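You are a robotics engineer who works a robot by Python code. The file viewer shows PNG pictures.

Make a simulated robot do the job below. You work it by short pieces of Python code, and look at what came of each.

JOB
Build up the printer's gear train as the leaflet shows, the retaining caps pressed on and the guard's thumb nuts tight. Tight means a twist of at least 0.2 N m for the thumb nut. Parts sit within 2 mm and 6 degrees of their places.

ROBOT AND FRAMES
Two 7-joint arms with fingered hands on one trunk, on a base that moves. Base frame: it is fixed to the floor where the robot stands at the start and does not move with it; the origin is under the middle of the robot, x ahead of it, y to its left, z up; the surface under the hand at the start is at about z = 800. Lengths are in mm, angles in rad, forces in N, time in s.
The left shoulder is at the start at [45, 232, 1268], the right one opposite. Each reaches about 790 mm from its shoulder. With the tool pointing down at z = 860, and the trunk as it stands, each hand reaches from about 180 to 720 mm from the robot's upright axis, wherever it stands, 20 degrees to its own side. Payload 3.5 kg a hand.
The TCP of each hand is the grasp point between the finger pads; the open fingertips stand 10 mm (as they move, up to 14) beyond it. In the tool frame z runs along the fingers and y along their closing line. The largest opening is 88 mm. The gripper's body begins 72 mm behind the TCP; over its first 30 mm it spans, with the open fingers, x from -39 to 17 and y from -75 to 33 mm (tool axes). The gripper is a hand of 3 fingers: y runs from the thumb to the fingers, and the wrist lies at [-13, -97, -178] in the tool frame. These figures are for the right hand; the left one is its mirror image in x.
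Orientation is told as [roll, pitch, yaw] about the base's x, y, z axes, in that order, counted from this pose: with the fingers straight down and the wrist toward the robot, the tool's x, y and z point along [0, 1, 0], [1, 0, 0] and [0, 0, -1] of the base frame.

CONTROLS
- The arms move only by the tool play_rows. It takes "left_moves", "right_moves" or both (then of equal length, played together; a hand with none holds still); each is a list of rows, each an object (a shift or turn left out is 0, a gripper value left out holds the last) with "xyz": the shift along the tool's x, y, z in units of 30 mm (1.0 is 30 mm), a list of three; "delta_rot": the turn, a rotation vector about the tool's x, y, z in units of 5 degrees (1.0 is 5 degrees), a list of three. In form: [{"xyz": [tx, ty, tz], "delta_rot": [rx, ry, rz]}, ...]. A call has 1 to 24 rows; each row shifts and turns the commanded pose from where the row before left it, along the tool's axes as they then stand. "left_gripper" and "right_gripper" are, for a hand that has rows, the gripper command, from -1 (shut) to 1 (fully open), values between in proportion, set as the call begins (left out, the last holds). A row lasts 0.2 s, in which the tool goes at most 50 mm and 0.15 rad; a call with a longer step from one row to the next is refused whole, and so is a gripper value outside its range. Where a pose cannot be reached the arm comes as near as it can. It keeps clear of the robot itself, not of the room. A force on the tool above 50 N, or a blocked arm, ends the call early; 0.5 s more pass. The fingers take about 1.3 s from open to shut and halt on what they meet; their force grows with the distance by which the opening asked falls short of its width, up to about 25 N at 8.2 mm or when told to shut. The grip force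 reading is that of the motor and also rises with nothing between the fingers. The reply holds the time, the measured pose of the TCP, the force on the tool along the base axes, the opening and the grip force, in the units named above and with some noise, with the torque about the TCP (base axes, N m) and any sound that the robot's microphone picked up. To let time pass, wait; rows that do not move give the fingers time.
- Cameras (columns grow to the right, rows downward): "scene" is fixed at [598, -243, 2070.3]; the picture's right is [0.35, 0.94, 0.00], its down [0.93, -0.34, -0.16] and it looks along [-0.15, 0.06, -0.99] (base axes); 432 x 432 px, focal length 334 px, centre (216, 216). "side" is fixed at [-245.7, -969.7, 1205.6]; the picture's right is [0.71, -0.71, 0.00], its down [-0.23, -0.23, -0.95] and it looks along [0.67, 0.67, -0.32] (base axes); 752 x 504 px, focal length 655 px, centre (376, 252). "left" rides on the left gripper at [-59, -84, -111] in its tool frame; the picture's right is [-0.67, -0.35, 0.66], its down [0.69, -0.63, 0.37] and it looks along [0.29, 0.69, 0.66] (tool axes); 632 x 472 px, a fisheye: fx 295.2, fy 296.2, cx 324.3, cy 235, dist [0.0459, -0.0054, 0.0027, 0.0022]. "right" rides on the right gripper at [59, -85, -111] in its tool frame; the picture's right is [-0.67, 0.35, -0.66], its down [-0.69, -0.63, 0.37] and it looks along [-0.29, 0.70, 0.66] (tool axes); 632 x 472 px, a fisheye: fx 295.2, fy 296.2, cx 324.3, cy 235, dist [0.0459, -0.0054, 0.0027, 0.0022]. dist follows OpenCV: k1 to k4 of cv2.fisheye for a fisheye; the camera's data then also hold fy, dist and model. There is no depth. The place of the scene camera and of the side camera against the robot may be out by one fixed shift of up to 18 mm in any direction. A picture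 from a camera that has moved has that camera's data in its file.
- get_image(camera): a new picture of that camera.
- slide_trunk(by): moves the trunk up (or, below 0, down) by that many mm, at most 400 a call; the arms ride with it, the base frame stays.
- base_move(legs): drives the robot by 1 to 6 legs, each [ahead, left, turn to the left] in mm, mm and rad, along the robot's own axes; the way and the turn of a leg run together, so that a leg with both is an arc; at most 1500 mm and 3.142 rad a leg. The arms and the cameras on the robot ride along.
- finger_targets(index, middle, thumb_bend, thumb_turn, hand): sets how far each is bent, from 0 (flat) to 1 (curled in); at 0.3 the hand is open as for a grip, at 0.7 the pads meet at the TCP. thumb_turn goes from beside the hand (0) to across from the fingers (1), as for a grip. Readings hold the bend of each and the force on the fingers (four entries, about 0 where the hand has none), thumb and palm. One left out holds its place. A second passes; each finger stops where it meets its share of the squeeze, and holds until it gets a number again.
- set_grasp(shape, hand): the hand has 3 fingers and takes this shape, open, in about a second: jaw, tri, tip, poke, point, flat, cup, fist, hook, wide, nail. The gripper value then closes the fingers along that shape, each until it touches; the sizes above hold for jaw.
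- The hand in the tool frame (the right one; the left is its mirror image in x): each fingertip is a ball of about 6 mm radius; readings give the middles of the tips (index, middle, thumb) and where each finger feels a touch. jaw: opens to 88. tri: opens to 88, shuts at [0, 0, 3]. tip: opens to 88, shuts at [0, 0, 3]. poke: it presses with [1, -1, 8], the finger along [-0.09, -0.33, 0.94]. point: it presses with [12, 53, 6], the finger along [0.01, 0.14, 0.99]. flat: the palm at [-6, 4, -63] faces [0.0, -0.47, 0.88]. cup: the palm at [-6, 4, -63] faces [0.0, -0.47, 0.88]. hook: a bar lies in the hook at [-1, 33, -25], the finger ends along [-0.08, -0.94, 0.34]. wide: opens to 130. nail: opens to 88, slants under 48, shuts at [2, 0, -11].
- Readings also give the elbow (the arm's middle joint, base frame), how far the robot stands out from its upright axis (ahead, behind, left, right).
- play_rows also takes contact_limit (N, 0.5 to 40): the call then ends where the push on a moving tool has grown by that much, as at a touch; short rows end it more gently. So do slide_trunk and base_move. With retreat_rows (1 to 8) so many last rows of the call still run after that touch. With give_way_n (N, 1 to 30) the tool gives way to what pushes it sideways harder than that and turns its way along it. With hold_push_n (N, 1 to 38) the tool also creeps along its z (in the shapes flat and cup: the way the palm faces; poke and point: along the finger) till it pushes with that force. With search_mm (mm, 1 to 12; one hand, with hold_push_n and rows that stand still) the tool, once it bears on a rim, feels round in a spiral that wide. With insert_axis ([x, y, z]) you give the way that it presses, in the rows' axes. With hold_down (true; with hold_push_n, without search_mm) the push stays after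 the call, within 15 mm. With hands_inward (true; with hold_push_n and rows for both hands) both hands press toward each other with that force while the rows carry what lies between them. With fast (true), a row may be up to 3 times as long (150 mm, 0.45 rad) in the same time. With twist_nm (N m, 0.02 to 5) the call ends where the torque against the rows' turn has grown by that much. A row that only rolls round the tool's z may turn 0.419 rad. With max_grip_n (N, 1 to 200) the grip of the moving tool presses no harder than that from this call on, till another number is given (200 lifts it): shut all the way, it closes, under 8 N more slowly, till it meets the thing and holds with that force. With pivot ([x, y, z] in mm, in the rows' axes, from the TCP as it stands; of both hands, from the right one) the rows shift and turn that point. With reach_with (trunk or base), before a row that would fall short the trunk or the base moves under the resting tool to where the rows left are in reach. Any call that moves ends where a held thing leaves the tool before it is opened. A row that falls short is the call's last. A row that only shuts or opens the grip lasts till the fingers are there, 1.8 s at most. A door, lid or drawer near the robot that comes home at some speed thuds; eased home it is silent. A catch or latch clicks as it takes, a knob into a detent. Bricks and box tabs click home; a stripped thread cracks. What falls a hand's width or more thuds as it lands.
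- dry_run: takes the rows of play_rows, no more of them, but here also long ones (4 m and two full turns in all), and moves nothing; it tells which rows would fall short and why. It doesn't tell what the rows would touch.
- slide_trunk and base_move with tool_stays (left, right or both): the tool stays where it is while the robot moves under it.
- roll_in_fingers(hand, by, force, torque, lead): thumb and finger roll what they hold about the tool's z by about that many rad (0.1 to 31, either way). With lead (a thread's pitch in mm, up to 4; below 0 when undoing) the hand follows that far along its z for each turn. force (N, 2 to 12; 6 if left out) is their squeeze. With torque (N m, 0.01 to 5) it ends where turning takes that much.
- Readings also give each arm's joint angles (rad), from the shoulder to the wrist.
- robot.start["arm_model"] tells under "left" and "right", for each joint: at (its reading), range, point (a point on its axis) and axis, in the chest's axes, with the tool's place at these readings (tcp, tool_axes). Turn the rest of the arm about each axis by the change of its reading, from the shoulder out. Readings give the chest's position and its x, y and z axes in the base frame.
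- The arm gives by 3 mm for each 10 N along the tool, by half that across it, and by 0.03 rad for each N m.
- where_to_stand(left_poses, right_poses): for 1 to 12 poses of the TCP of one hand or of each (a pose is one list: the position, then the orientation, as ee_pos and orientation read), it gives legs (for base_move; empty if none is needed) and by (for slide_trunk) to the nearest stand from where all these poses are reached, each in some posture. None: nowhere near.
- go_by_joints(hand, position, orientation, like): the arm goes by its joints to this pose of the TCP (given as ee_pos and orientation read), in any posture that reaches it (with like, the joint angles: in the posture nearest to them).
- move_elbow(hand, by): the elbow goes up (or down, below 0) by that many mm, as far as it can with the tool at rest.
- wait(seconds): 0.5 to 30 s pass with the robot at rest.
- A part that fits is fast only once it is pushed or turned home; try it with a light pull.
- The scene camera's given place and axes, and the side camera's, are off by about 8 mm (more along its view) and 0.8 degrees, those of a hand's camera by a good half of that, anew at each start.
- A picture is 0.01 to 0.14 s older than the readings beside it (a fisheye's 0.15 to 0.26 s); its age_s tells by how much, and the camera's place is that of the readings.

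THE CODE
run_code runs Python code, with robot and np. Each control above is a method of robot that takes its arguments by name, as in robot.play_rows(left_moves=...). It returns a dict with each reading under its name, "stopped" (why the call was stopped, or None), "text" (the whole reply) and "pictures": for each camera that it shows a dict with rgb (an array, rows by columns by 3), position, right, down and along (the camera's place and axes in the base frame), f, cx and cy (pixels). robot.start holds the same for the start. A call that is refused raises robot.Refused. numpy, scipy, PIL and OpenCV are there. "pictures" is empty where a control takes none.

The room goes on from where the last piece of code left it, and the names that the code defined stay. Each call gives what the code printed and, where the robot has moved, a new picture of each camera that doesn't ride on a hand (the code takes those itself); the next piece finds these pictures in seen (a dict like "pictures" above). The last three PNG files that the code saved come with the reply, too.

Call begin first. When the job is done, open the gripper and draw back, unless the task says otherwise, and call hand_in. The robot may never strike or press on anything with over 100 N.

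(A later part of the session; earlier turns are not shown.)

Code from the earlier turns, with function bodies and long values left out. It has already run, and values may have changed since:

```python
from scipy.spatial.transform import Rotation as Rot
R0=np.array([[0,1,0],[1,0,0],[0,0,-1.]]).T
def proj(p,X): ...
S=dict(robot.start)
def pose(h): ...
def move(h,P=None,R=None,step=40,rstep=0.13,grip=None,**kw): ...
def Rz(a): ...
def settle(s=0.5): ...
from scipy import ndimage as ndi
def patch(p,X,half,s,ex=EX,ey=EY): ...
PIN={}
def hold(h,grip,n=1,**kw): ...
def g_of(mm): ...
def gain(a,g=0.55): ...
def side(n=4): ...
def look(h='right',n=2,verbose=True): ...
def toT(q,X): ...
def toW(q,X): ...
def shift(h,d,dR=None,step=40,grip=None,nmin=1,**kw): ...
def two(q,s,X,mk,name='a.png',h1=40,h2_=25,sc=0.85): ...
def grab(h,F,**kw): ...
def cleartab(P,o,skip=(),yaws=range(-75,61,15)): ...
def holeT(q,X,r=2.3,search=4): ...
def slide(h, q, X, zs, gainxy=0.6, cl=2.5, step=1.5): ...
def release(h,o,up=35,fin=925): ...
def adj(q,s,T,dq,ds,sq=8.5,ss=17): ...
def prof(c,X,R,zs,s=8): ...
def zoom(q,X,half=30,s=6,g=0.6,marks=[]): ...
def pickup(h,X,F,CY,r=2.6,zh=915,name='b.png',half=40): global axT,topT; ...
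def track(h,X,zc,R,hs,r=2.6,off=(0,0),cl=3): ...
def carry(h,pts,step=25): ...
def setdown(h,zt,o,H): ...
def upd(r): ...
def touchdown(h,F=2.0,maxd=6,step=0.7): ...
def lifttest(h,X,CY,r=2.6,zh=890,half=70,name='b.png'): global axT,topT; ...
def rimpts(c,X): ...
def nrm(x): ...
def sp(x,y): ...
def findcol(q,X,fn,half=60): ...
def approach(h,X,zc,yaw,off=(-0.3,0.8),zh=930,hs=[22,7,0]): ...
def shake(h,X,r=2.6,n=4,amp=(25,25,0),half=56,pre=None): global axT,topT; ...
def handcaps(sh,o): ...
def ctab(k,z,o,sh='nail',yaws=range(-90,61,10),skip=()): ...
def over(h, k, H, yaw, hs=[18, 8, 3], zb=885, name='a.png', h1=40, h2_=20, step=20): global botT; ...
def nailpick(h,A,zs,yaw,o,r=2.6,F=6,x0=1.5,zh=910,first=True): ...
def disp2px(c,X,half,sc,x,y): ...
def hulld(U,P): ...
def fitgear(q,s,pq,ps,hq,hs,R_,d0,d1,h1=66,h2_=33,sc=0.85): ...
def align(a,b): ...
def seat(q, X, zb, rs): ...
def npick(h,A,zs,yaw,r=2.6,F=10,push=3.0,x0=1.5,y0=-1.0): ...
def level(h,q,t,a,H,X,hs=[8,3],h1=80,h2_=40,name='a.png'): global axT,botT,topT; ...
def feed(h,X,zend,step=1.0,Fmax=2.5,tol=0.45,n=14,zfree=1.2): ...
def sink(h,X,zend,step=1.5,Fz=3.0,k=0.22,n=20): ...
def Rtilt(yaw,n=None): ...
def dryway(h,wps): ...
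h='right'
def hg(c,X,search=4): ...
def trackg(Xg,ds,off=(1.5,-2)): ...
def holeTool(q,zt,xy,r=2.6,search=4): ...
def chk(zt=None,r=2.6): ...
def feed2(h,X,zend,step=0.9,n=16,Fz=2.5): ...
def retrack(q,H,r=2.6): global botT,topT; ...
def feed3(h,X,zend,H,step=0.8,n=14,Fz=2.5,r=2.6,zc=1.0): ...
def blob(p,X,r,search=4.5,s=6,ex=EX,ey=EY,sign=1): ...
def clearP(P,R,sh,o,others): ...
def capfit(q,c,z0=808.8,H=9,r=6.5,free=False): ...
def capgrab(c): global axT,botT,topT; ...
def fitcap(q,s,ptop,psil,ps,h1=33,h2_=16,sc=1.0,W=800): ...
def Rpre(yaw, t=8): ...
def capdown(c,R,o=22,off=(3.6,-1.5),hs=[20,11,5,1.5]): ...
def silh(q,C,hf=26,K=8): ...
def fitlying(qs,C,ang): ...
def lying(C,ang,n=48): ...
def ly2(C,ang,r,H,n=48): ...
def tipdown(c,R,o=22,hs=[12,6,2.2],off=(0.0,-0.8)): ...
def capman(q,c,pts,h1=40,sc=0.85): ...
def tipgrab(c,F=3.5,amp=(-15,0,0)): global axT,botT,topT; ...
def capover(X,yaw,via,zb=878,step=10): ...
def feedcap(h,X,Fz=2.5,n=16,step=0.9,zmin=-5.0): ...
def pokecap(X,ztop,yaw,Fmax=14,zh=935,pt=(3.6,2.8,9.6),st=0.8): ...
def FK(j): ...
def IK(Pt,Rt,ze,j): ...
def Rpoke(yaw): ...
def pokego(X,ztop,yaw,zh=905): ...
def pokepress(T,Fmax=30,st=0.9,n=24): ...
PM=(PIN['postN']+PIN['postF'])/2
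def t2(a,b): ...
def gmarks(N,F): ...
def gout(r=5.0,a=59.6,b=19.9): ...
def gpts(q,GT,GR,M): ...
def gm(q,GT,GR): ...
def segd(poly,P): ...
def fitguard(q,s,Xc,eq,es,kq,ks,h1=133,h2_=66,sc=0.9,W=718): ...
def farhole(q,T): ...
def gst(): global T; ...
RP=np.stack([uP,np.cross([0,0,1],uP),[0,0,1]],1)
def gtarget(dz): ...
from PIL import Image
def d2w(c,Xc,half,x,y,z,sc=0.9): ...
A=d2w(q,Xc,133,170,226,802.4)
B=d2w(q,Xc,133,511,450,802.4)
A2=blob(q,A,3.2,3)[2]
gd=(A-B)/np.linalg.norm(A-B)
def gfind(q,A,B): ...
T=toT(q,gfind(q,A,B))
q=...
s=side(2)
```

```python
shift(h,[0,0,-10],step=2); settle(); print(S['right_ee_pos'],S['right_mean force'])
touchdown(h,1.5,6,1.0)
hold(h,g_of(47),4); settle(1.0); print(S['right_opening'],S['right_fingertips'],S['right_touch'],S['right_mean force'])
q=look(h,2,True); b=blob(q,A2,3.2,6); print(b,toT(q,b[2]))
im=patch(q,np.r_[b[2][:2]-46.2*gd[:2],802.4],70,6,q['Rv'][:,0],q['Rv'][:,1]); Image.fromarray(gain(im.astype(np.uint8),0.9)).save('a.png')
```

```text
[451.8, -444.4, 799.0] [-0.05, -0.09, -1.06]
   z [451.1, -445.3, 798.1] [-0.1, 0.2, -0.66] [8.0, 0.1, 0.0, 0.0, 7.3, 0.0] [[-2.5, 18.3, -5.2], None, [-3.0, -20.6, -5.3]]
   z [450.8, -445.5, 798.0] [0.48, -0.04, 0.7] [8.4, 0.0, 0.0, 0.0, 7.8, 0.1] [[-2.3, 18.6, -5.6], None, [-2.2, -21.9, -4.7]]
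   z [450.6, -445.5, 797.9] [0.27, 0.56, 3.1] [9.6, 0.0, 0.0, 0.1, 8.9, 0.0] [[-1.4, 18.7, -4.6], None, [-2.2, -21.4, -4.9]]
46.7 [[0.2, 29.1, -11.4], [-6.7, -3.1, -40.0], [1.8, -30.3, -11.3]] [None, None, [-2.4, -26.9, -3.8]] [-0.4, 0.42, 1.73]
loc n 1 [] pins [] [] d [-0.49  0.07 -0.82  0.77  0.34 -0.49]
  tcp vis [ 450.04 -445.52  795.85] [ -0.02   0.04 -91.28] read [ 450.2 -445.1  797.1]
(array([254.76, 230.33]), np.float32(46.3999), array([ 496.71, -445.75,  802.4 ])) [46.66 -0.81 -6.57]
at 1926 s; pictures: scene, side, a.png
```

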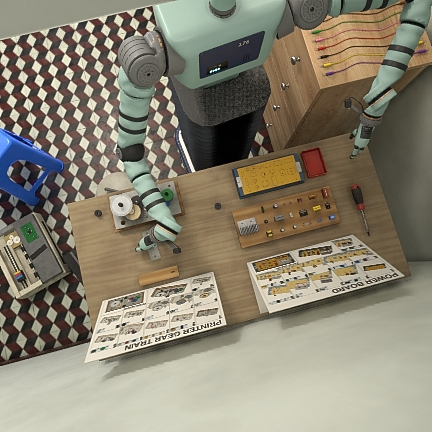

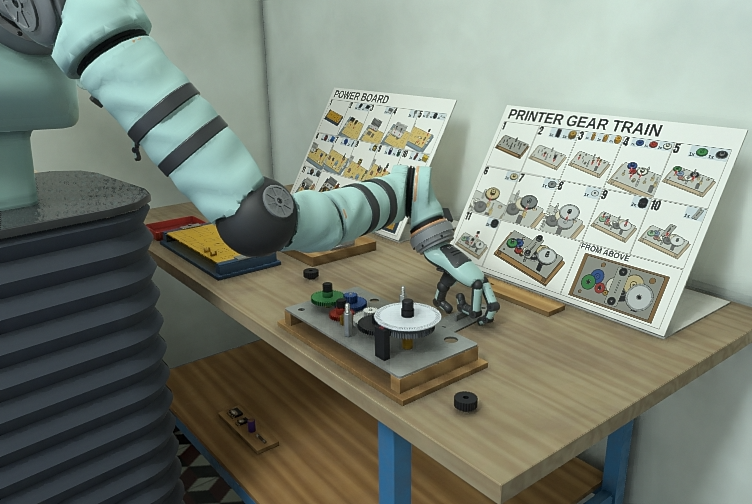

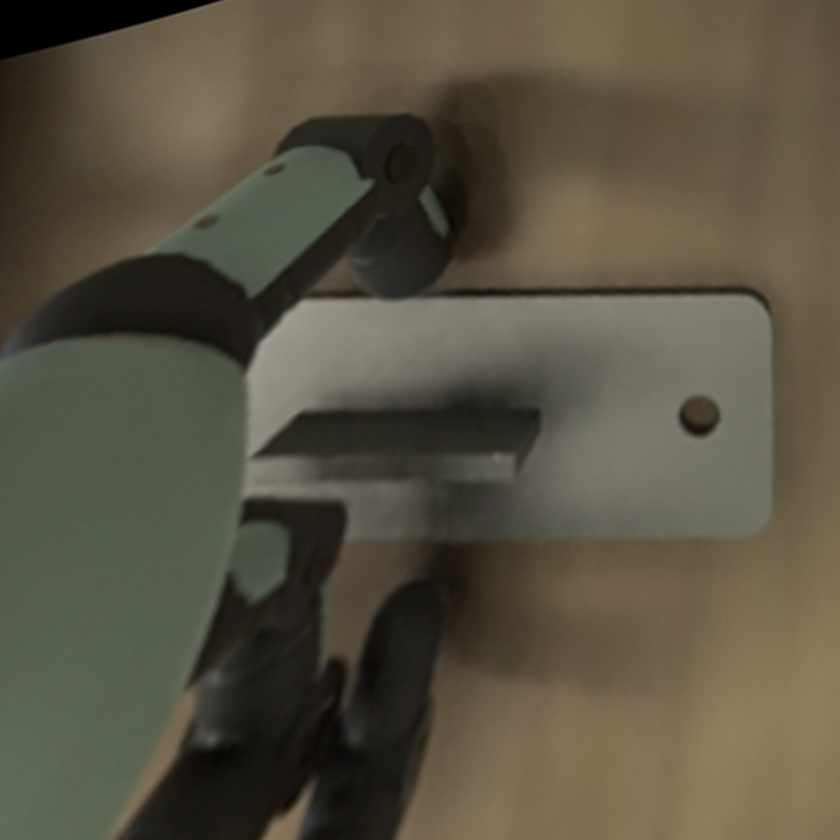

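```python
shift(h,[0,0,2.5]); settle(); q=look(h,1,False); t=toT(q,blob(q,A2,3.2,6)[2]); print(t)
shift(h,q['Rv']@[t[0]-46.2+2.3,0,0]); settle(); q=look(h,1,False); t=toT(q,blob(q,A2,3.2,6)[2]); print(t,S['right_ee_pos'])
touchdown(h,2.5,7,1.0)
hold(h,-1,3,max_grip_n=18,hold_push_n=5); settle(1.0); print(S[h+'_opening'],S[h+'_fingertips'],S[h+'_finger forces'],S[h+'_touch'],S[h+'_mean force'],S['right_ee_pos'])
q=look(h,1,True); T=toT(q,blob(q,A2,3.2,6)[2]); print(T)
```

```text
[45.8  -0.48 -5.03]
[43.96  0.13 -3.6 ] [453.3, -445.3, 799.3]
   z [453.8, -446.1, 796.9] [0.4, 0.09, 0.17] [0.0, 0.0, 0.0, 0.1, 0.0, 0.1] None
   z [452.8, -445.6, 796.6] [0.05, 0.02, 0.14] [0.0, 0.0, 0.0, 0.0, 0.0, 0.1] None
   z [452.8, -445.0, 796.3] [-0.06, -0.29, 2.58] [0.7, 0.1, 0.0, 0.0, 2.0, 0.0] [[2.9, 27.5, -4.1], None, [-3.1, -25.9, -4.2]]
35.6 [[0.7, 23.0, -10.6], [-7.0, -3.3, -42.9], [2.4, -25.7, -12.3]] [7.0, 0.0, 0.0, 0.0, 5.0, 0.1] [[0.0, 20.2, -7.1], None, [-0.2, -20.8, -7.4]] [-0.84, -1.05, 4.74] [452.9, -445.0, 795.5]
loc n 1 [] pins [] [] d [ 0.02  0.17 -0.71  0.75  0.16  0.07]
  tcp vis [ 452.38 -445.12  795.15] [ -0.05  -0.08 -91.34] read [ 452.9 -445.   795.5]
[44.26 -0.08 -7.29]
at 1935 s; pictures: scene, side
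```

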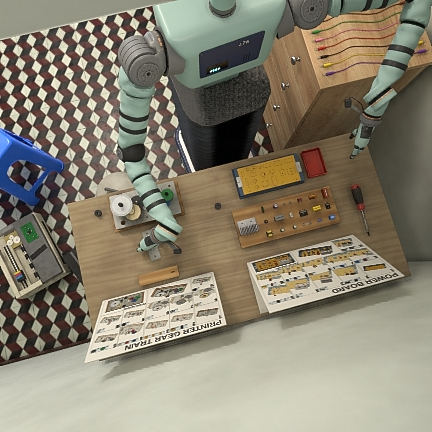

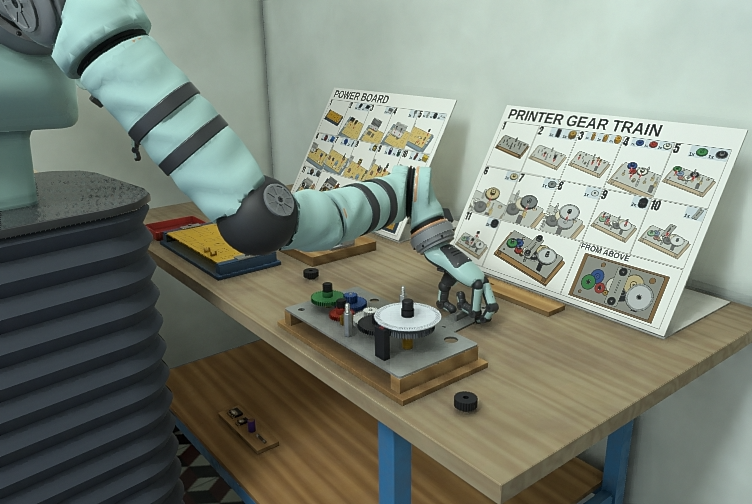

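```python
print(S['right_grasp_force'])
r=hold(h,-1,4,max_grip_n=25); settle(1.0); print(S['right_grasp_force'],S[h+'_opening'],S[h+'_fingertips'],S[h+'_finger forces'],S[h+'_touch'],S[h+'_mean force'],S['right_ee_pos'])
print([l for l in r['text'].split('\n') if not l.startswith(('left','right_','chest','stands','trunk','robot'))])
for i in range(3):
    shift(h,[0,0,5],step=2.5); q=gst(); print('    ',S['right_touch'],S['right_ee_pos'])
s=side(2)
two(q,s,toW(q,[0,0,-6.4]),[],'a.png',133,66,0.9)
```

```text
4.3
5.1 35.5 [[0.7, 23.0, -10.6], [-7.1, -2.9, -41.8], [2.4, -25.7, -12.3]] [6.9, 0.0, 0.0, 0.1, 5.2, 0.0] [[-0.4, 20.0, -7.5], None, [0.1, -19.6, -7.0]] [-0.78, -0.82, 4.47] [452.9, -444.9, 795.5]
['time: 1935.4', "right joints allow a turn about the tool's z of: [0.873, -1.745]", 'stops so far: 2']
1937.8 [44.8  -3.06 -7.29] [11.4, 0.1, 0.0, 0.1, 11.4, 0.0] [[0.9, 22.1, -10.6], [-7.0, -2.6, -44.3], [0.3, -24.8, -10.9]] -0.81
     [[-3.1, 18.6, -4.9], None, [-2.4, -20.5, -4.2]] [454.3, -444.2, 798.5]
1939.1 [45.45 -5.14 -7.29] [18.9, 0.0, 0.1, 0.0, 18.8, 0.0] [[1.9, 21.7, -10.1], [-7.1, -1.7, -48.3], [1.4, -25.2, -10.5]] -0.48
     [[-2.2, 18.3, -5.0], None, [-2.3, -19.9, -4.3]] [454.0, -444.6, 803.2]
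1940.3 [45.53 -7.1  -7.29] [21.1, 0.0, 0.0, 0.0, 21.4, 0.0] [[3.4, 21.8, -9.4], [-7.1, -2.1, -48.5], [0.3, -24.5, -10.3]] -1.03
     [[-0.8, 19.3, -5.4], None, [-2.5, -21.0, -4.4]] [454.7, -445.5, 808.0]
at 1940 s; pictures: scene, side, a.png
```

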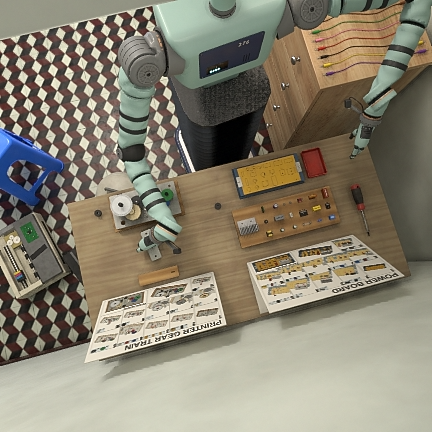

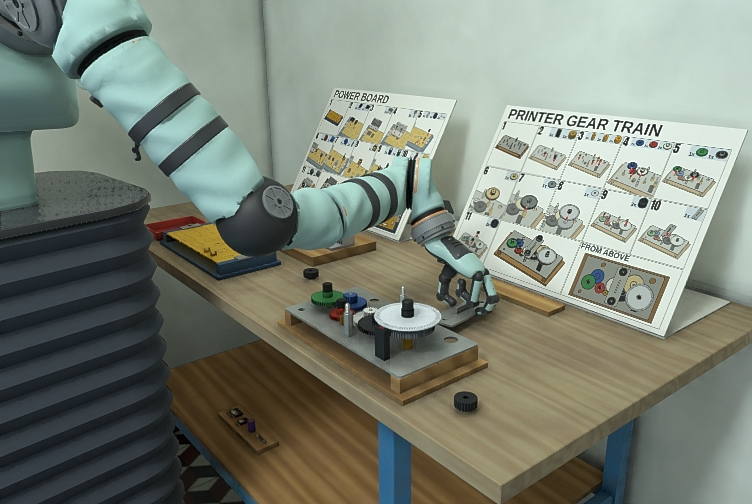

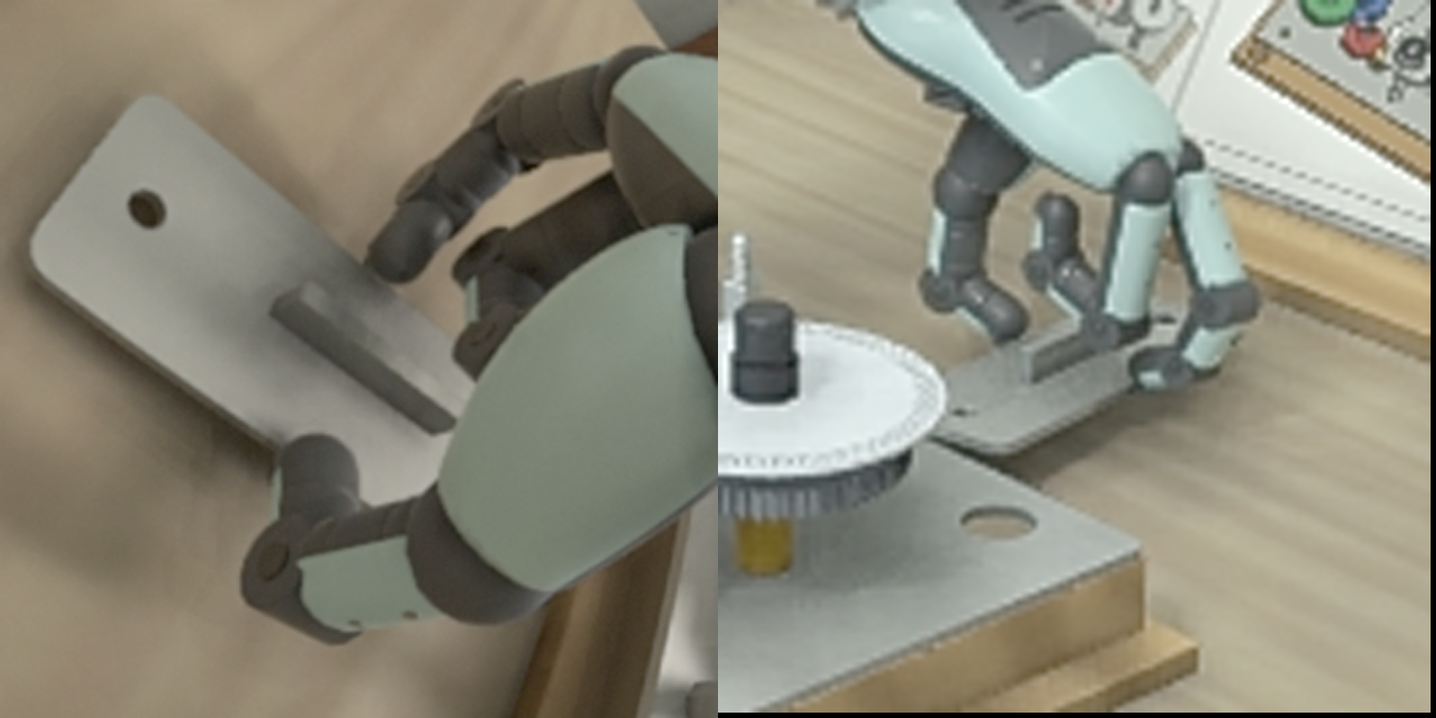

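```python
for d in ([0,25,0],[0,-25,8],[15,0,-8],[-15,0,0],[0,-30,10],[0,30,-10]):
    shift(h,d,step=14); q=gst(); print('    ',S['right_touch'])
s=side(2)
two(q,s,toW(q,[0,0,-6.4]),[],'a.png',133,66,0.9)
```

```text
1941.8 [46.43 -5.07 -7.29] [22.8, 0.0, 0.1, 0.1, 22.8, 0.1] [[3.4, 21.8, -9.4], [-7.1, -2.1, -48.5], [2.0, -25.0, -10.3]] -1.13
     [[-1.0, 19.0, -5.2], None, [-1.4, -21.5, -3.7]]
1943.0 [46.5  -5.22 -7.29] [22.7, 0.0, 0.1, 0.0, 22.7, 0.1] [[3.4, 21.8, -9.4], [-7.1, -2.1, -48.5], [2.0, -25.0, -10.3]] -1.34
     [[-1.3, 18.8, -5.1], None, [-1.3, -21.2, -4.3]]
1944.4 [46.49 -5.14 -7.29] [22.7, 0.0, 0.1, 0.0, 22.6, 0.0] [[3.4, 21.8, -9.4], [-7.1, -2.1, -48.5], [2.0, -25.0, -10.3]] -1.59
     [[-1.5, 19.2, -5.3], None, [-1.9, -20.5, -4.7]]
1945.6 [47.5  -2.5  -7.29] [22.2, 0.1, 0.1, 0.0, 22.0, 0.0] [[3.4, 21.8, -9.4], [-7.1, -2.1, -48.5], [4.0, -24.0, -10.3]] -0.96
     [[-0.8, 18.6, -4.4], None, [1.2, -20.6, -2.9]]
1947.1 [47.35 -2.73 -7.29] [22.6, 0.0, 0.0, 0.0, 22.5, 0.0] [[3.4, 21.8, -9.4], [-7.1, -2.1, -48.5], [4.0, -24.0, -10.3]] -0.94
     [[-0.3, 19.1, -5.2], None, [0.8, -21.6, -3.8]]
1948.6 [46.61 -5.14 -7.29] [23.1, 0.0, 0.1, 0.0, 22.9, 0.0] [[3.4, 21.8, -9.4], [-7.1, -2.1, -48.5], [1.9, -23.6, -10.6]] -1.06
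     [[-0.9, 18.9, -4.2], None, [-1.3, -21.5, -4.2]]
at 1949 s; pictures: scene, side, a.png
```

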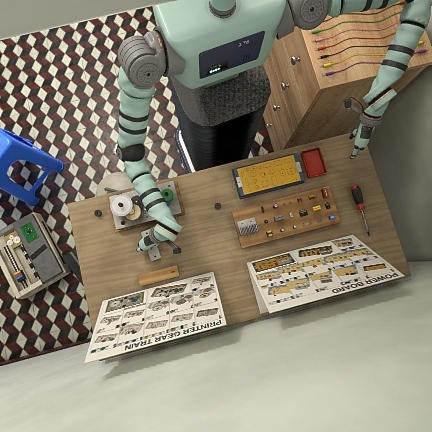

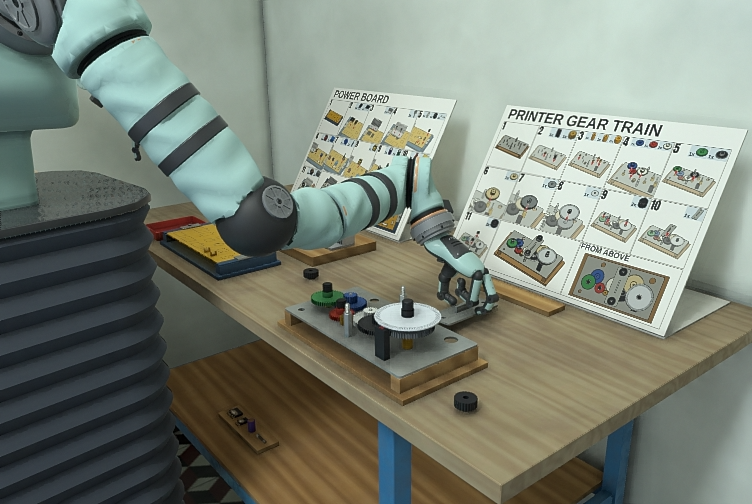

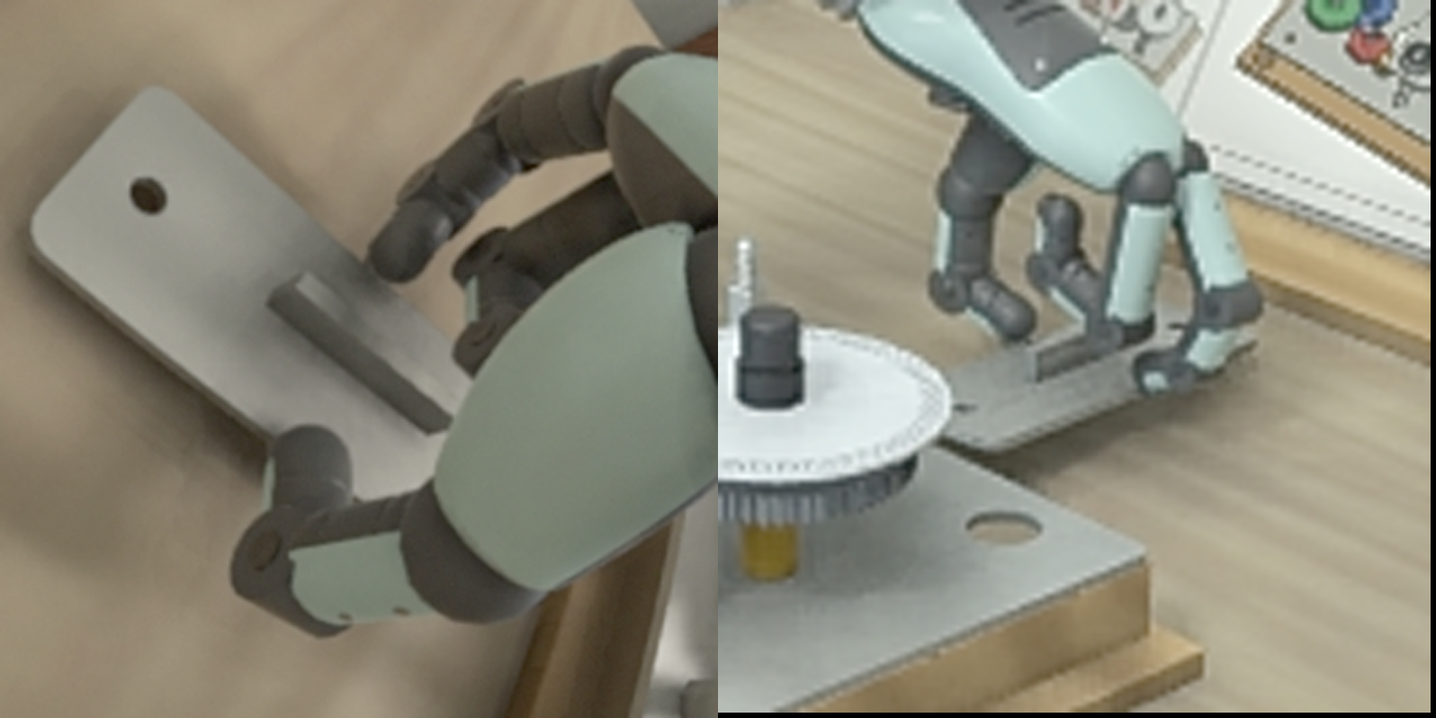

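```python
hold(h,-1,4,max_grip_n=14); settle(1.0); q=gst(); print('    ',S['right_touch'])
for d in ([0,25,0],[0,-25,8],[15,0,-8],[-15,0,0],[0,-30,10],[0,30,-10]):
    shift(h,d,step=12); q=gst(); print('    ',S['right_touch'])
s=side(2)
two(q,s,toW(q,[0,0,-6.4]),[],'a.png',133,66,0.9)
```

```text
1951.2 [45.52 -6.23 -7.29] [14.0, 0.0, 0.1, 0.0, 13.8, 0.0] [[2.5, 21.8, -8.8], [-7.1, -2.1, -48.5], [1.5, -24.5, -10.6]] -0.78
     [[-1.4, 20.6, -4.1], None, [-3.3, -20.0, -3.8]]
1952.6 [45.94 -3.23 -7.29] [13.7, 0.0, 0.0, 0.0, 13.6, 0.0] [[1.5, 22.5, -9.6], [-7.1, -2.1, -48.5], [2.6, -24.5, -11.0]] -1.36
     [[-3.2, 19.6, -5.2], None, [-1.2, -21.1, -4.0]]
1954.1 [45.67 -4.15 -7.29] [12.9, 0.1, 0.0, 0.0, 12.9, 0.1] [[1.5, 22.5, -9.6], [-7.1, -2.1, -48.5], [0.3, -25.0, -10.1]] -1.18
     [[-3.4, 18.5, -5.7], None, [-3.2, -21.3, -4.1]]
1955.5 [44.9  -7.3  -7.29] [12.4, 0.0, 0.0, 0.0, 12.4, 0.0] [[1.5, 22.5, -9.6], [-7.1, -2.1, -48.5], [0.4, -25.4, -10.3]] -1.01
     [[-2.7, 18.8, -5.2], None, [-2.7, -20.3, -4.2]]
1956.8 [44.95 -7.27 -7.29] [12.4, 0.0, 0.0, 0.0, 12.6, 0.0] [[1.5, 22.5, -9.6], [-7.1, -2.1, -48.5], [0.4, -25.4, -10.3]] -0.78
     [[-2.6, 19.0, -4.4], None, [-2.6, -20.9, -4.7]]
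1958.2 [45.02 -7.41 -7.29] [12.4, 0.0, 0.0, 0.0, 12.5, 0.1] [[1.5, 22.5, -9.6], [-7.1, -2.1, -48.5], [0.4, -25.4, -10.3]] -0.75
     [[-2.9, 19.3, -4.6], None, [-2.9, -20.2, -3.7]]
1959.8 [44.96 -7.38 -7.29] [12.5, 0.0, 0.0, 0.0, 12.6, 0.1] [[1.5, 22.5, -9.6], [-7.1, -2.1, -48.5], [0.4, -25.4, -10.3]] -0.99
     [[-2.2, 18.5, -5.2], None, [-3.1, -21.4, -3.6]]
at 1960 s; pictures: scene, side, a.png
```

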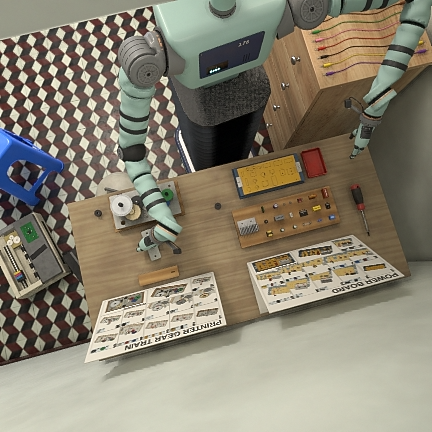

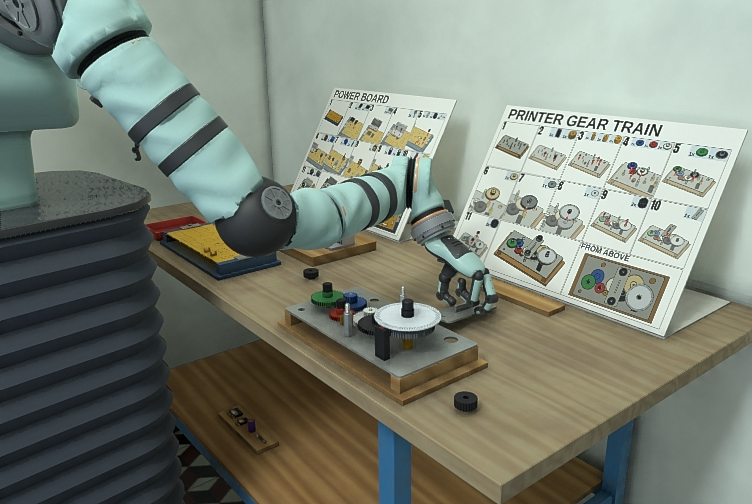

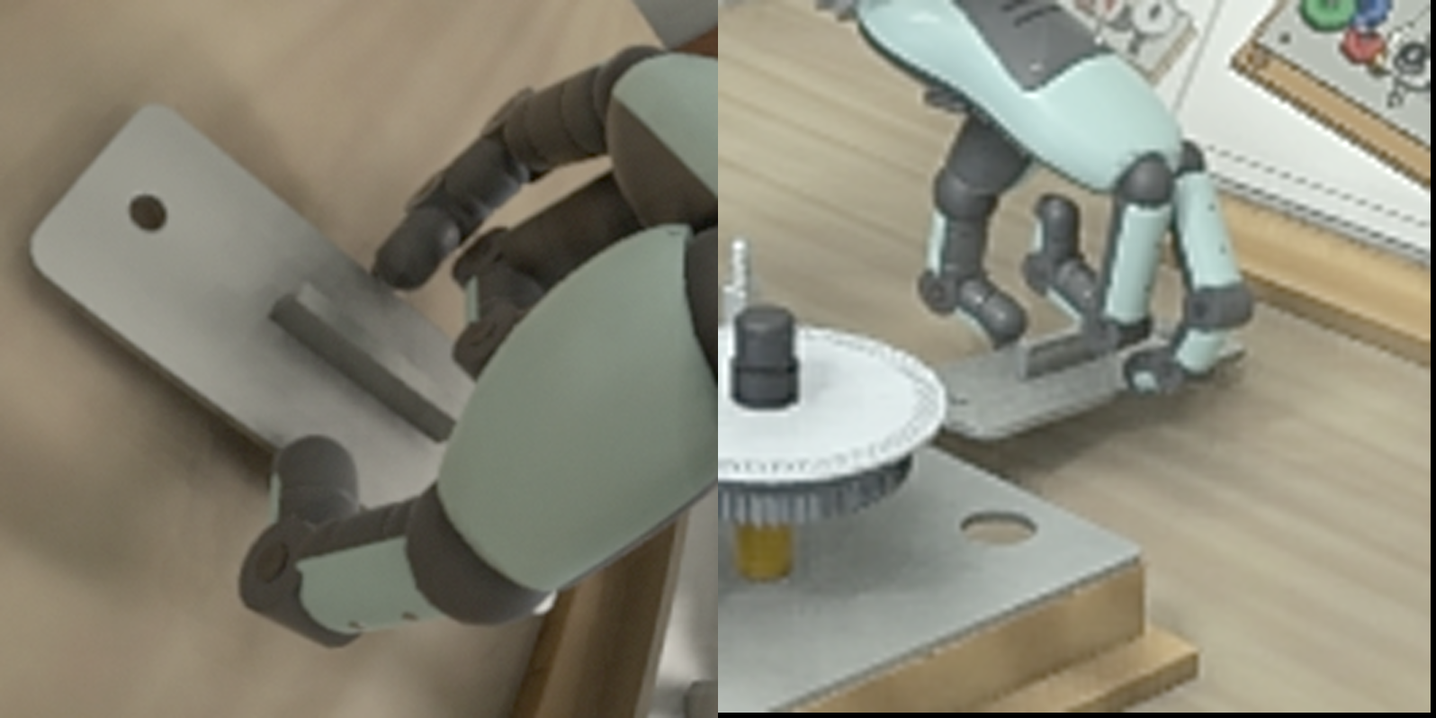

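```python
P,R=pose(h)
Rroll=Rot.from_rotvec(RP[:,0]*np.radians(-10)).as_matrix()   # raises the -y (disc) side
Rf=Rroll@Rz(-96.9+4)@R0
print(Rf[:,1],dryway(h,[(np.r_[P[:2],890],R),(np.array([420,-428,890]),Rf),(np.array([302,-413,890]),Rf),(np.array([302,-413,860]),Rf)]))
T0=T.copy()
for i in range(8):
    shift(h,[0,0,10.5],step=5.3); q=gst()
    if np.linalg.norm(T-T0)>4: print('moved'); break
print(S['right_ee_pos'],S['right_elbow'],S['right_touch'],S['right_joint angles'])
s=side(2)
two(q,s,toW(q,[0,0,-6.4]),[],'a.png',133,66,0.9)
```

```text
[-0.05 -0.98  0.17] every row is in reach
right fingertips at the last pose, as now bent (base frame): [[302.0, -435.0, 874.0], [295.0, -404.0, 908.0], [303.0, -388.0, 866.0]]
1960.9 [45.03 -7.56 -7.29] [12.4, 0.1, 0.0, 0.1, 12.6, 0.1] [[1.5, 22.5, -9.6], [-7.1, -2.1, -48.5], [0.4, -25.4, -10.3]] -0.88
1962.3 [44.98 -7.31 -7.29] [12.4, 0.1, 0.0, 0.1, 12.5, 0.0] [[1.5, 22.5, -9.6], [-7.1, -2.1, -48.5], [0.4, -25.4, -10.3]] -0.9
1963.6 [44.82 -6.58 -7.29] [12.4, 0.0, 0.0, 0.0, 12.5, 0.0] [[1.5, 22.5, -9.6], [-7.1, -2.1, -48.5], [0.4, -25.4, -10.3]] -0.96
1964.9 [45.45 -2.91 -7.29] [12.7, 0.0, 0.0, 0.1, 12.7, 0.0] [[1.2, 21.7, -9.5], [-7.1, -2.1, -48.5], [2.1, -24.6, -11.1]] -1.22
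moved
[453.7, -445.0, 850.1] [155.2, -369.7, 999.1] [[-2.8, 20.6, -3.7], None, [-1.6, -20.2, -5.0]] [0.375, 0.482, -0.061, 1.471, 0.665, -2.274, 2.391]
at 1965 s; pictures: scene, side, a.png
```

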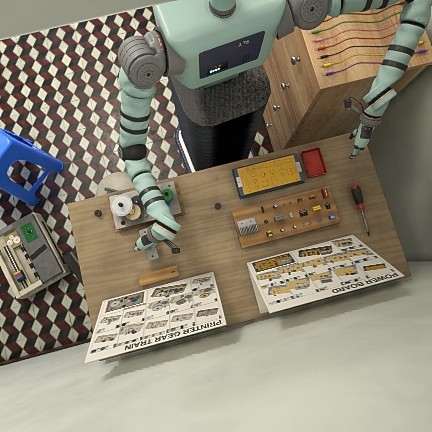

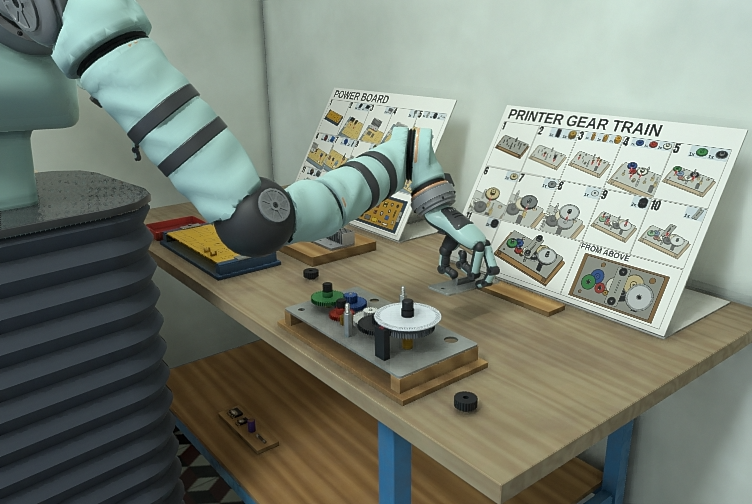

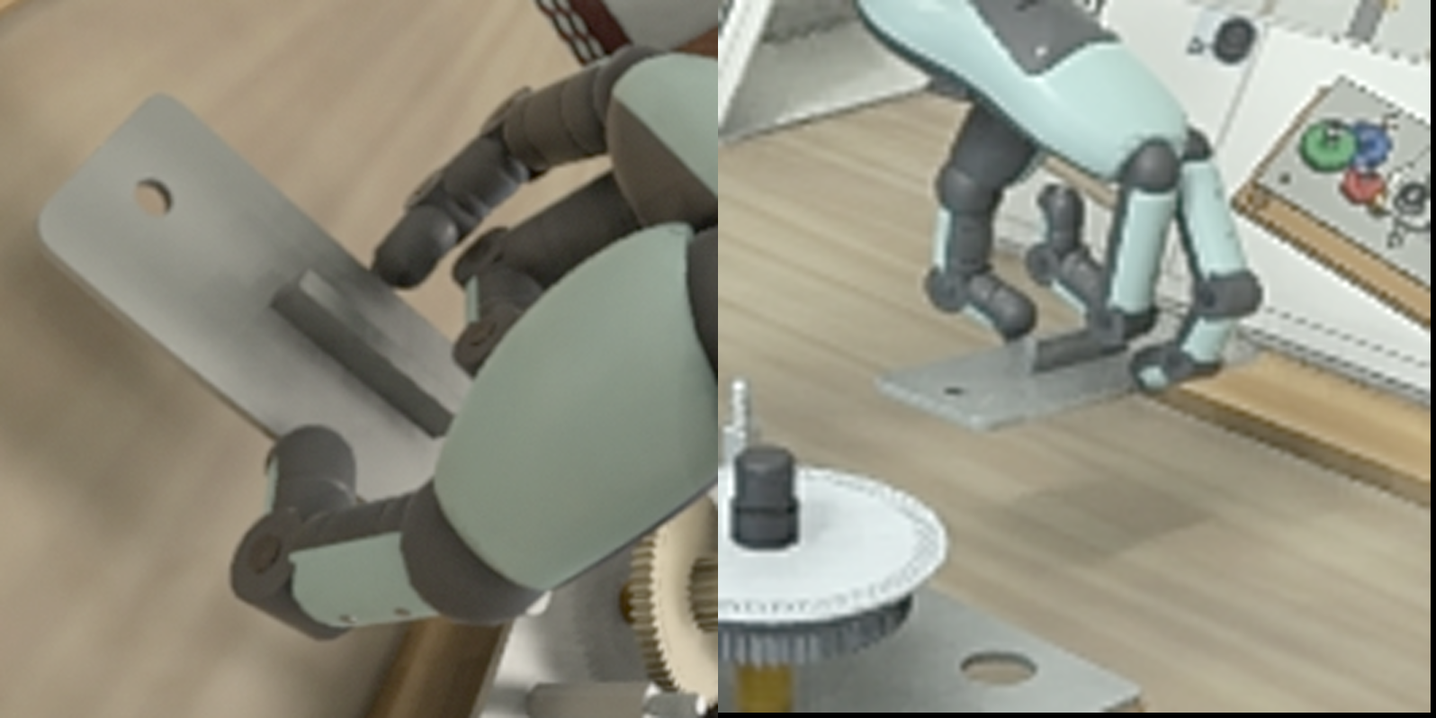

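```python
from scipy.optimize import least_squares
GL,GW=58.5,20.25
def seg(a,b,n): 
    a=np.array(a,float); b=np.array(b,float); t=np.linspace(0,1,n)[:,None]; return a*(1-t)+b*t,np.tile((b-a)/np.linalg.norm(b-a),(n,1))
def ring(c,r,n):
    a=np.linspace(0,2*np.pi,n,endpoint=False); return np.array(c)+r*np.c_[np.cos(a),np.sin(a),0*a],np.c_[-np.sin(a),np.cos(a),0*a]
def cat(L): return np.vstack([l[0] for l in L]),np.vstack([l[1] for l in L])
EQ=cat([seg((8,GW,0),(52,GW,0),10),seg((14,-GW,0),(52,-GW,0),10),seg((GL,-14,0),(GL,14,0),7),ring((46.2,0,0),3.25,12),seg((-12,2,0),(18,2,0),7),seg((-12,2,8),(18,2,8),7),seg((20,2,1.5),(20,2,6.5),2)])
ES=cat([seg((-52,GW,0),(-22,GW,0),8),seg((-52,-GW,-2),(-12,-GW,-2),10),seg((-GL,-14,-2),(-GL,14,-2),7),seg((-18,-2,0),(0,-2,0),5)])
def edges(c,W,Wt,rng,sig=0.6):
    I=c.setdefault('_f',None)
    if I is None: I=c['_f']=[ndi.gaussian_filter(np.log(c['rgb'][:,:,k].astype(float)+12),sig) for k in range(3)]
    p=proj(c,W); t=proj(c,W+0.3*Wt)-p; t/=np.linalg.norm(t,axis=1)[:,None]; n=np.c_[-t[:,1],t[:,0]]
    d=np.arange(-rng-0.5,rng+0.51,0.25); G=0
    for k in range(3):
        v=0
        for a in(-0.8,0,0.8):
            X=p[:,None]+n[:,None]*d[None,:,None]+a*t[:,None]; v=v+ndi.map_coordinates(I[k],[X[...,1],X[...,0]],order=1)/3
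        G=G+(v[:,4:]-v[:,:-4])**2
    G=np.sqrt(G); dd=d[2:-2]; Gw=G*np.exp(-0.5*(dd/(rng*0.9))**2); j=Gw.argmax(1)
    # climb to the local peak
    for it in range(3):
        jl=np.maximum(j-1,0); jr=np.minimum(j+1,len(dd)-1); i=np.arange(len(j)); j=np.where(G[i,jl]>G[i,j],jl,np.where(G[i,jr]>G[i,j],jr,j))
    w=np.clip(G[i,j]/0.08,0,1)*((j>0)&(j<len(dd)-1)); return p+n*dd[j][:,None],n,w
def autofit(q,s,GT,GR,rngs=(5,3,2,1.5),v=True,hole=True):
    GT0,GR0=GT.copy(),GR.copy(); x=np.zeros(6)
    def un(x): return GT0+x[:3],Rot.from_rotvec(np.radians(x[3:])).as_matrix()@GR0
    b=blob(q,gpts(q,GT,GR,[46.2,0,-0.5])[0],3.2,7,ex=q['Rv'][:,0],ey=q['Rv'][:,1]) if hole else None
    def pri(T,Rr): return np.array([(T[1]+1.2)/1.5,(T[2]+5)/1.5,(T[0]+1.5)/3])
    if b is not None:
        x=least_squares(lambda x:np.r_[(proj(q,gpts(q,*un(x),[46.2,0,-0.5])[0])-b[0])/0.5,x[:3]/1,x[3]/1,x[4]/1.5,x[5]/4],x).x
    for rng in rngs:
        T,Rr=un(x); D=[]
        for c,E,sg in((q,EQ,0.5),(s,ES,0.35)):
            if c is None: continue
            D.append((c,E,sg,*edges(c,gpts(q,T,Rr,E[0]),E[1]@(q['Rv']@Rr).T,rng if c is q else max(1.2,rng*0.6))))
        def f(x):
            T,Rr=un(x); return np.concatenate([((proj(c,gpts(q,T,Rr,E[0]))-p)*n).sum(1)*w/sg for c,E,sg,p,n,w in D]+[pri(T,Rr),x[3:]/10])
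        so=least_squares(f,x,loss='cauchy'); x=so.x
    T,Rr=un(x); Rw=q['Rv']@Rr
    if v: print('  guard in tool',T,np.degrees(Rot.from_matrix(Rr@np.diag([1,-1,-1])).as_rotvec()),'med res',np.median(abs(so.fun)).round(2),'| world yaw %.1f pitch(far up) %.1f roll(+y up) %.1f'%(np.degrees(np.arctan2(Rw[1,0],Rw[0,0])),np.degrees(np.arcsin(Rw[2,0])),np.degrees(np.arcsin(Rw[2,1]))))
    return T,Rr
def gm2(q,GT,GR): return [gpts(q,GT,GR,np.vstack([EQ[0][::2],ES[0][::2],ring((-46.2,0,0),3.25,6)[0]]))]
GT=np.array([-1.0,-1,-5.]); GR=Rot.from_rotvec(np.radians([0,-7,2])).as_matrix()@np.diag([1.,-1,-1])
GT,GR=autofit(q,s,GT,GR,(7,5,3,2,1.5))
two(q,s,toW(q,[0,0,-6.4]),gm2(q,GT,GR),'a.png',133,66,0.9)
```

```text
guard in tool [-1.14 -0.37 -4.98] [ 1.92 -5.1   0.66] med res 0.41 | world yaw -2.0 pitch(far up) -5.2 roll(+y up) 1.9
at 1965 s; pictures: a.png
```

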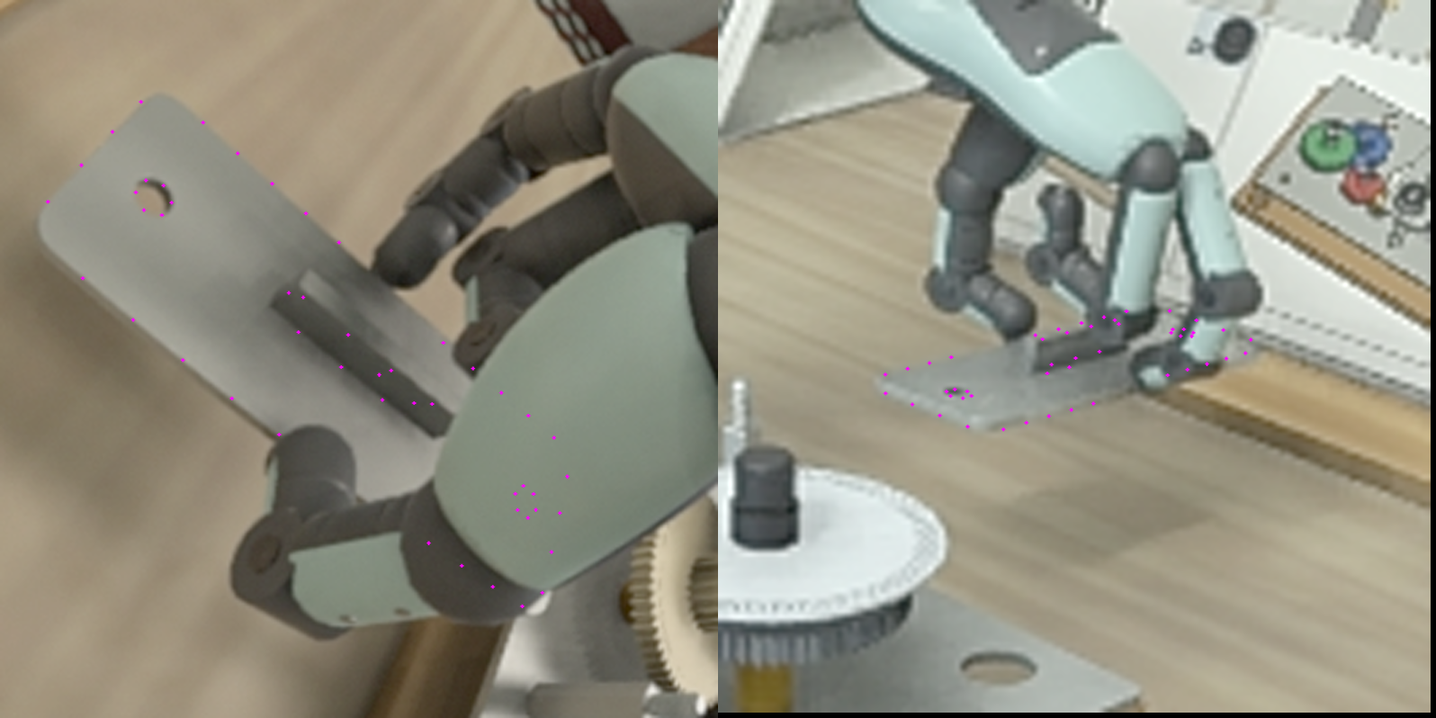

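```python
def gpose(Cc,yaw=-6.87,pitch=0,roll=0):
    Rw=Rz(yaw)@Rot.from_euler('y',-pitch,degrees=True).as_matrix()@Rot.from_euler('x',roll,degrees=True).as_matrix()
    R=Rw@GR.T; return np.array(Cc,float)-R@GT,R
def gsee(n=1,rngs=(5,3,2,1.5),pic_=False,hole=True):
    global q,s,GT,GR
    q=look(h,n,False); s=side(n); GT,GR=autofit(q,s,GT,GR,rngs,hole=hole)
    print('   t',round(S['time'],1),S['right_finger forces'][0],S['right_fingertips'][0],S['right_fingertips'][2],'F',S['right_mean force'],'elbow',S['right_elbow'])
    if pic_: two(q,s,toW(q,GT),gm2(q,GT,GR),'a.png',133,66,0.9)
def gmove(Cc,yaw=-6.87,pitch=0,roll=0,step=6,**kw):
    P,R=gpose(Cc,yaw,pitch,roll); dP=q['Pv']-q['P']; dR=q['Rv']@pose(h)[1].T
    return move(h,P-dP,dR.T@R,step=step,rstep=0.03,**kw)
gmove(PM+RP[:,0]*150+[0,0,-3]); gsee()
gmove(PM+RP[:,0]*135+[0,0,13]); gsee(pic_=True)
```

```text
guard in tool [-1.67 -0.18 -4.98] [ 1.49 -6.4  -0.17] med res 0.39 | world yaw -5.6 pitch(far up) -1.2 roll(+y up) -0.1
   t 1966.8 14.1 [1.2, 21.7, -9.5] [1.2, -23.9, -11.0] F [0.07, 0.56, -1.22] elbow [154.3, -350.5, 989.7]
  guard in tool [-1.62 -0.28 -4.96] [ 1.29 -6.54  0.03] med res 0.2 | world yaw -7.3 pitch(far up) 0.1 roll(+y up) -0.4
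   t 1968.5 14.2 [1.2, 21.7, -9.5] [1.2, -23.9, -11.0] F [0.36, 0.14, -1.09] elbow [137.5, -344.3, 983.3]
at 1968 s; pictures: scene, side, a.png
```

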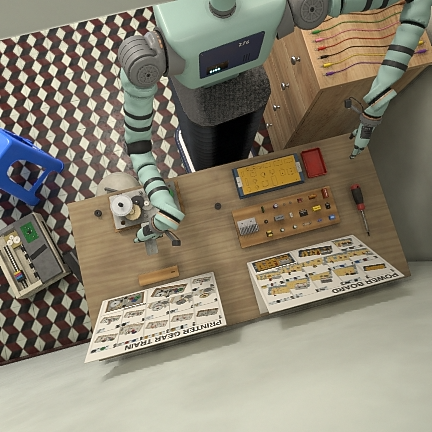

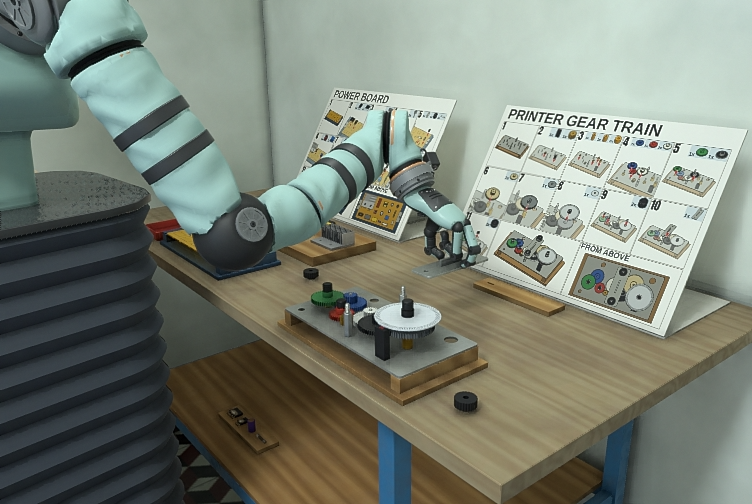

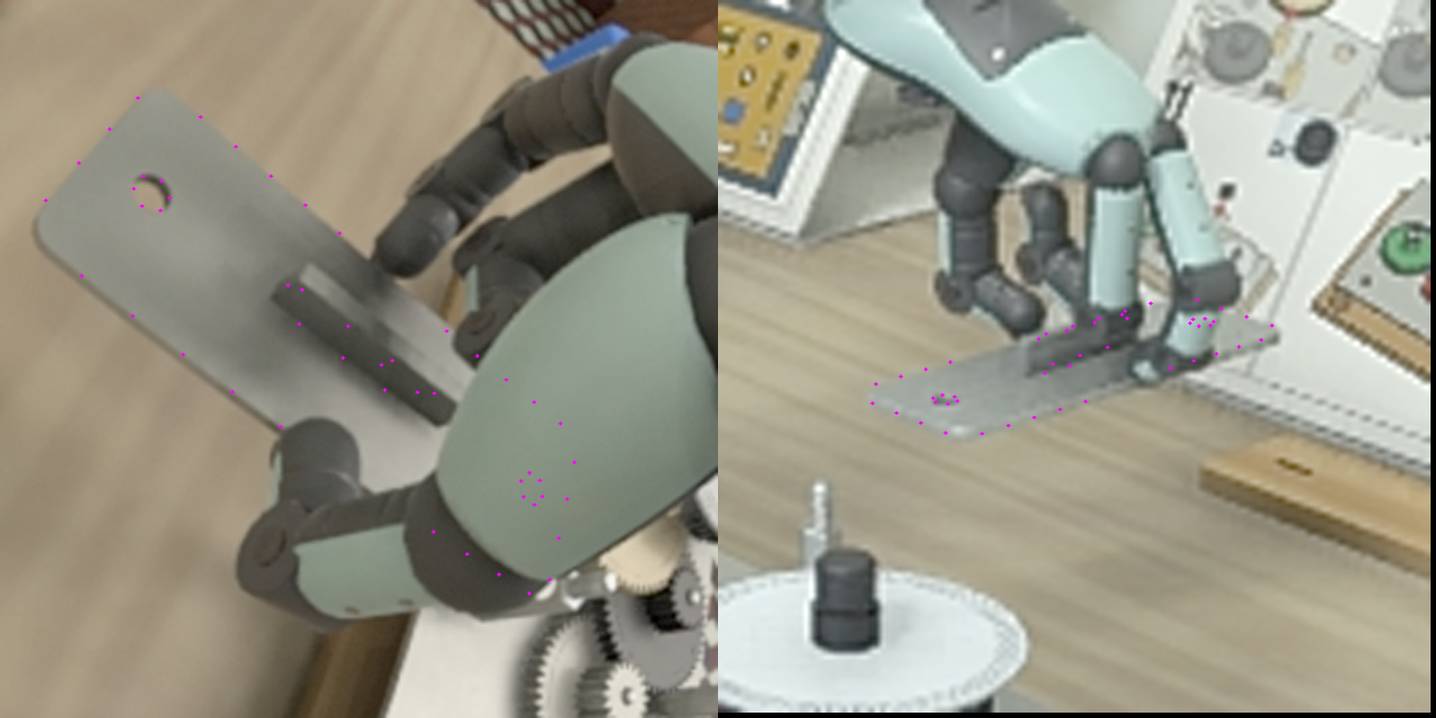

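```python
for d,ro in ((90,-3),(45,-7),(0,-9)):
    g0=GT.copy(); R_0=GR.copy()
    gmove(PM+RP[:,0]*d+[0,0,13],roll=ro,step=7); gsee(pic_=True)
    if np.degrees(Rot.from_matrix(GR@R_0.T).magnitude())>6 or abs(GT[2]-g0[2])>1.2: print('changed'); break
print(S['right_joint angles'],toW(q,GT),gpts(q,GT,GR,[[46.2,0,-2],[-46.2,0,-2]]),PIN['postF'],PIN['postN'])
```

```text
guard in tool [-2.63 -0.98 -4.86] [-0.41 -7.78 -2.66] med res 0.33 | world yaw -4.7 pitch(far up) -1.7 roll(+y up) -4.9
   t 1970.9 12.9 [1.7, 21.8, -9.2] [-0.3, -24.7, -10.2] F [0.15, -0.23, -0.83] elbow [101.7, -329.5, 964.0]
  guard in tool [-1.83 -1.16 -6.01] [ 0.76 -6.47 -2.62] med res 0.48 | world yaw -6.4 pitch(far up) 1.6 roll(+y up) -6.0
   t 1973.2 12.6 [1.7, 21.8, -9.2] [0.1, -25.7, -9.9] F [-0.01, -0.33, -1.25] elbow [56.0, -310.2, 950.9]
  guard in tool [-2.2  -2.04 -6.59] [ 1.47 -5.99 -1.91] med res 0.6 | world yaw -7.6 pitch(far up) 0.7 roll(+y up) -8.2
   t 1975.4 12.7 [1.7, 21.8, -9.2] [0.1, -25.7, -9.9] F [0.02, 0.25, -1.37] elbow [17.7, -303.0, 949.6]
[-0.063, 0.209, 0.017, 2.108, 0.335, -2.512, 2.489] [ 302.31 -412.34  885.98] [[ 348.09 -418.73  884.54]
 [ 256.51 -406.52  883.46]] [ 348.52 -418.69  873.29] [ 256.65 -407.63  873.26]
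at 1975 s; pictures: scene, side, a.png
```

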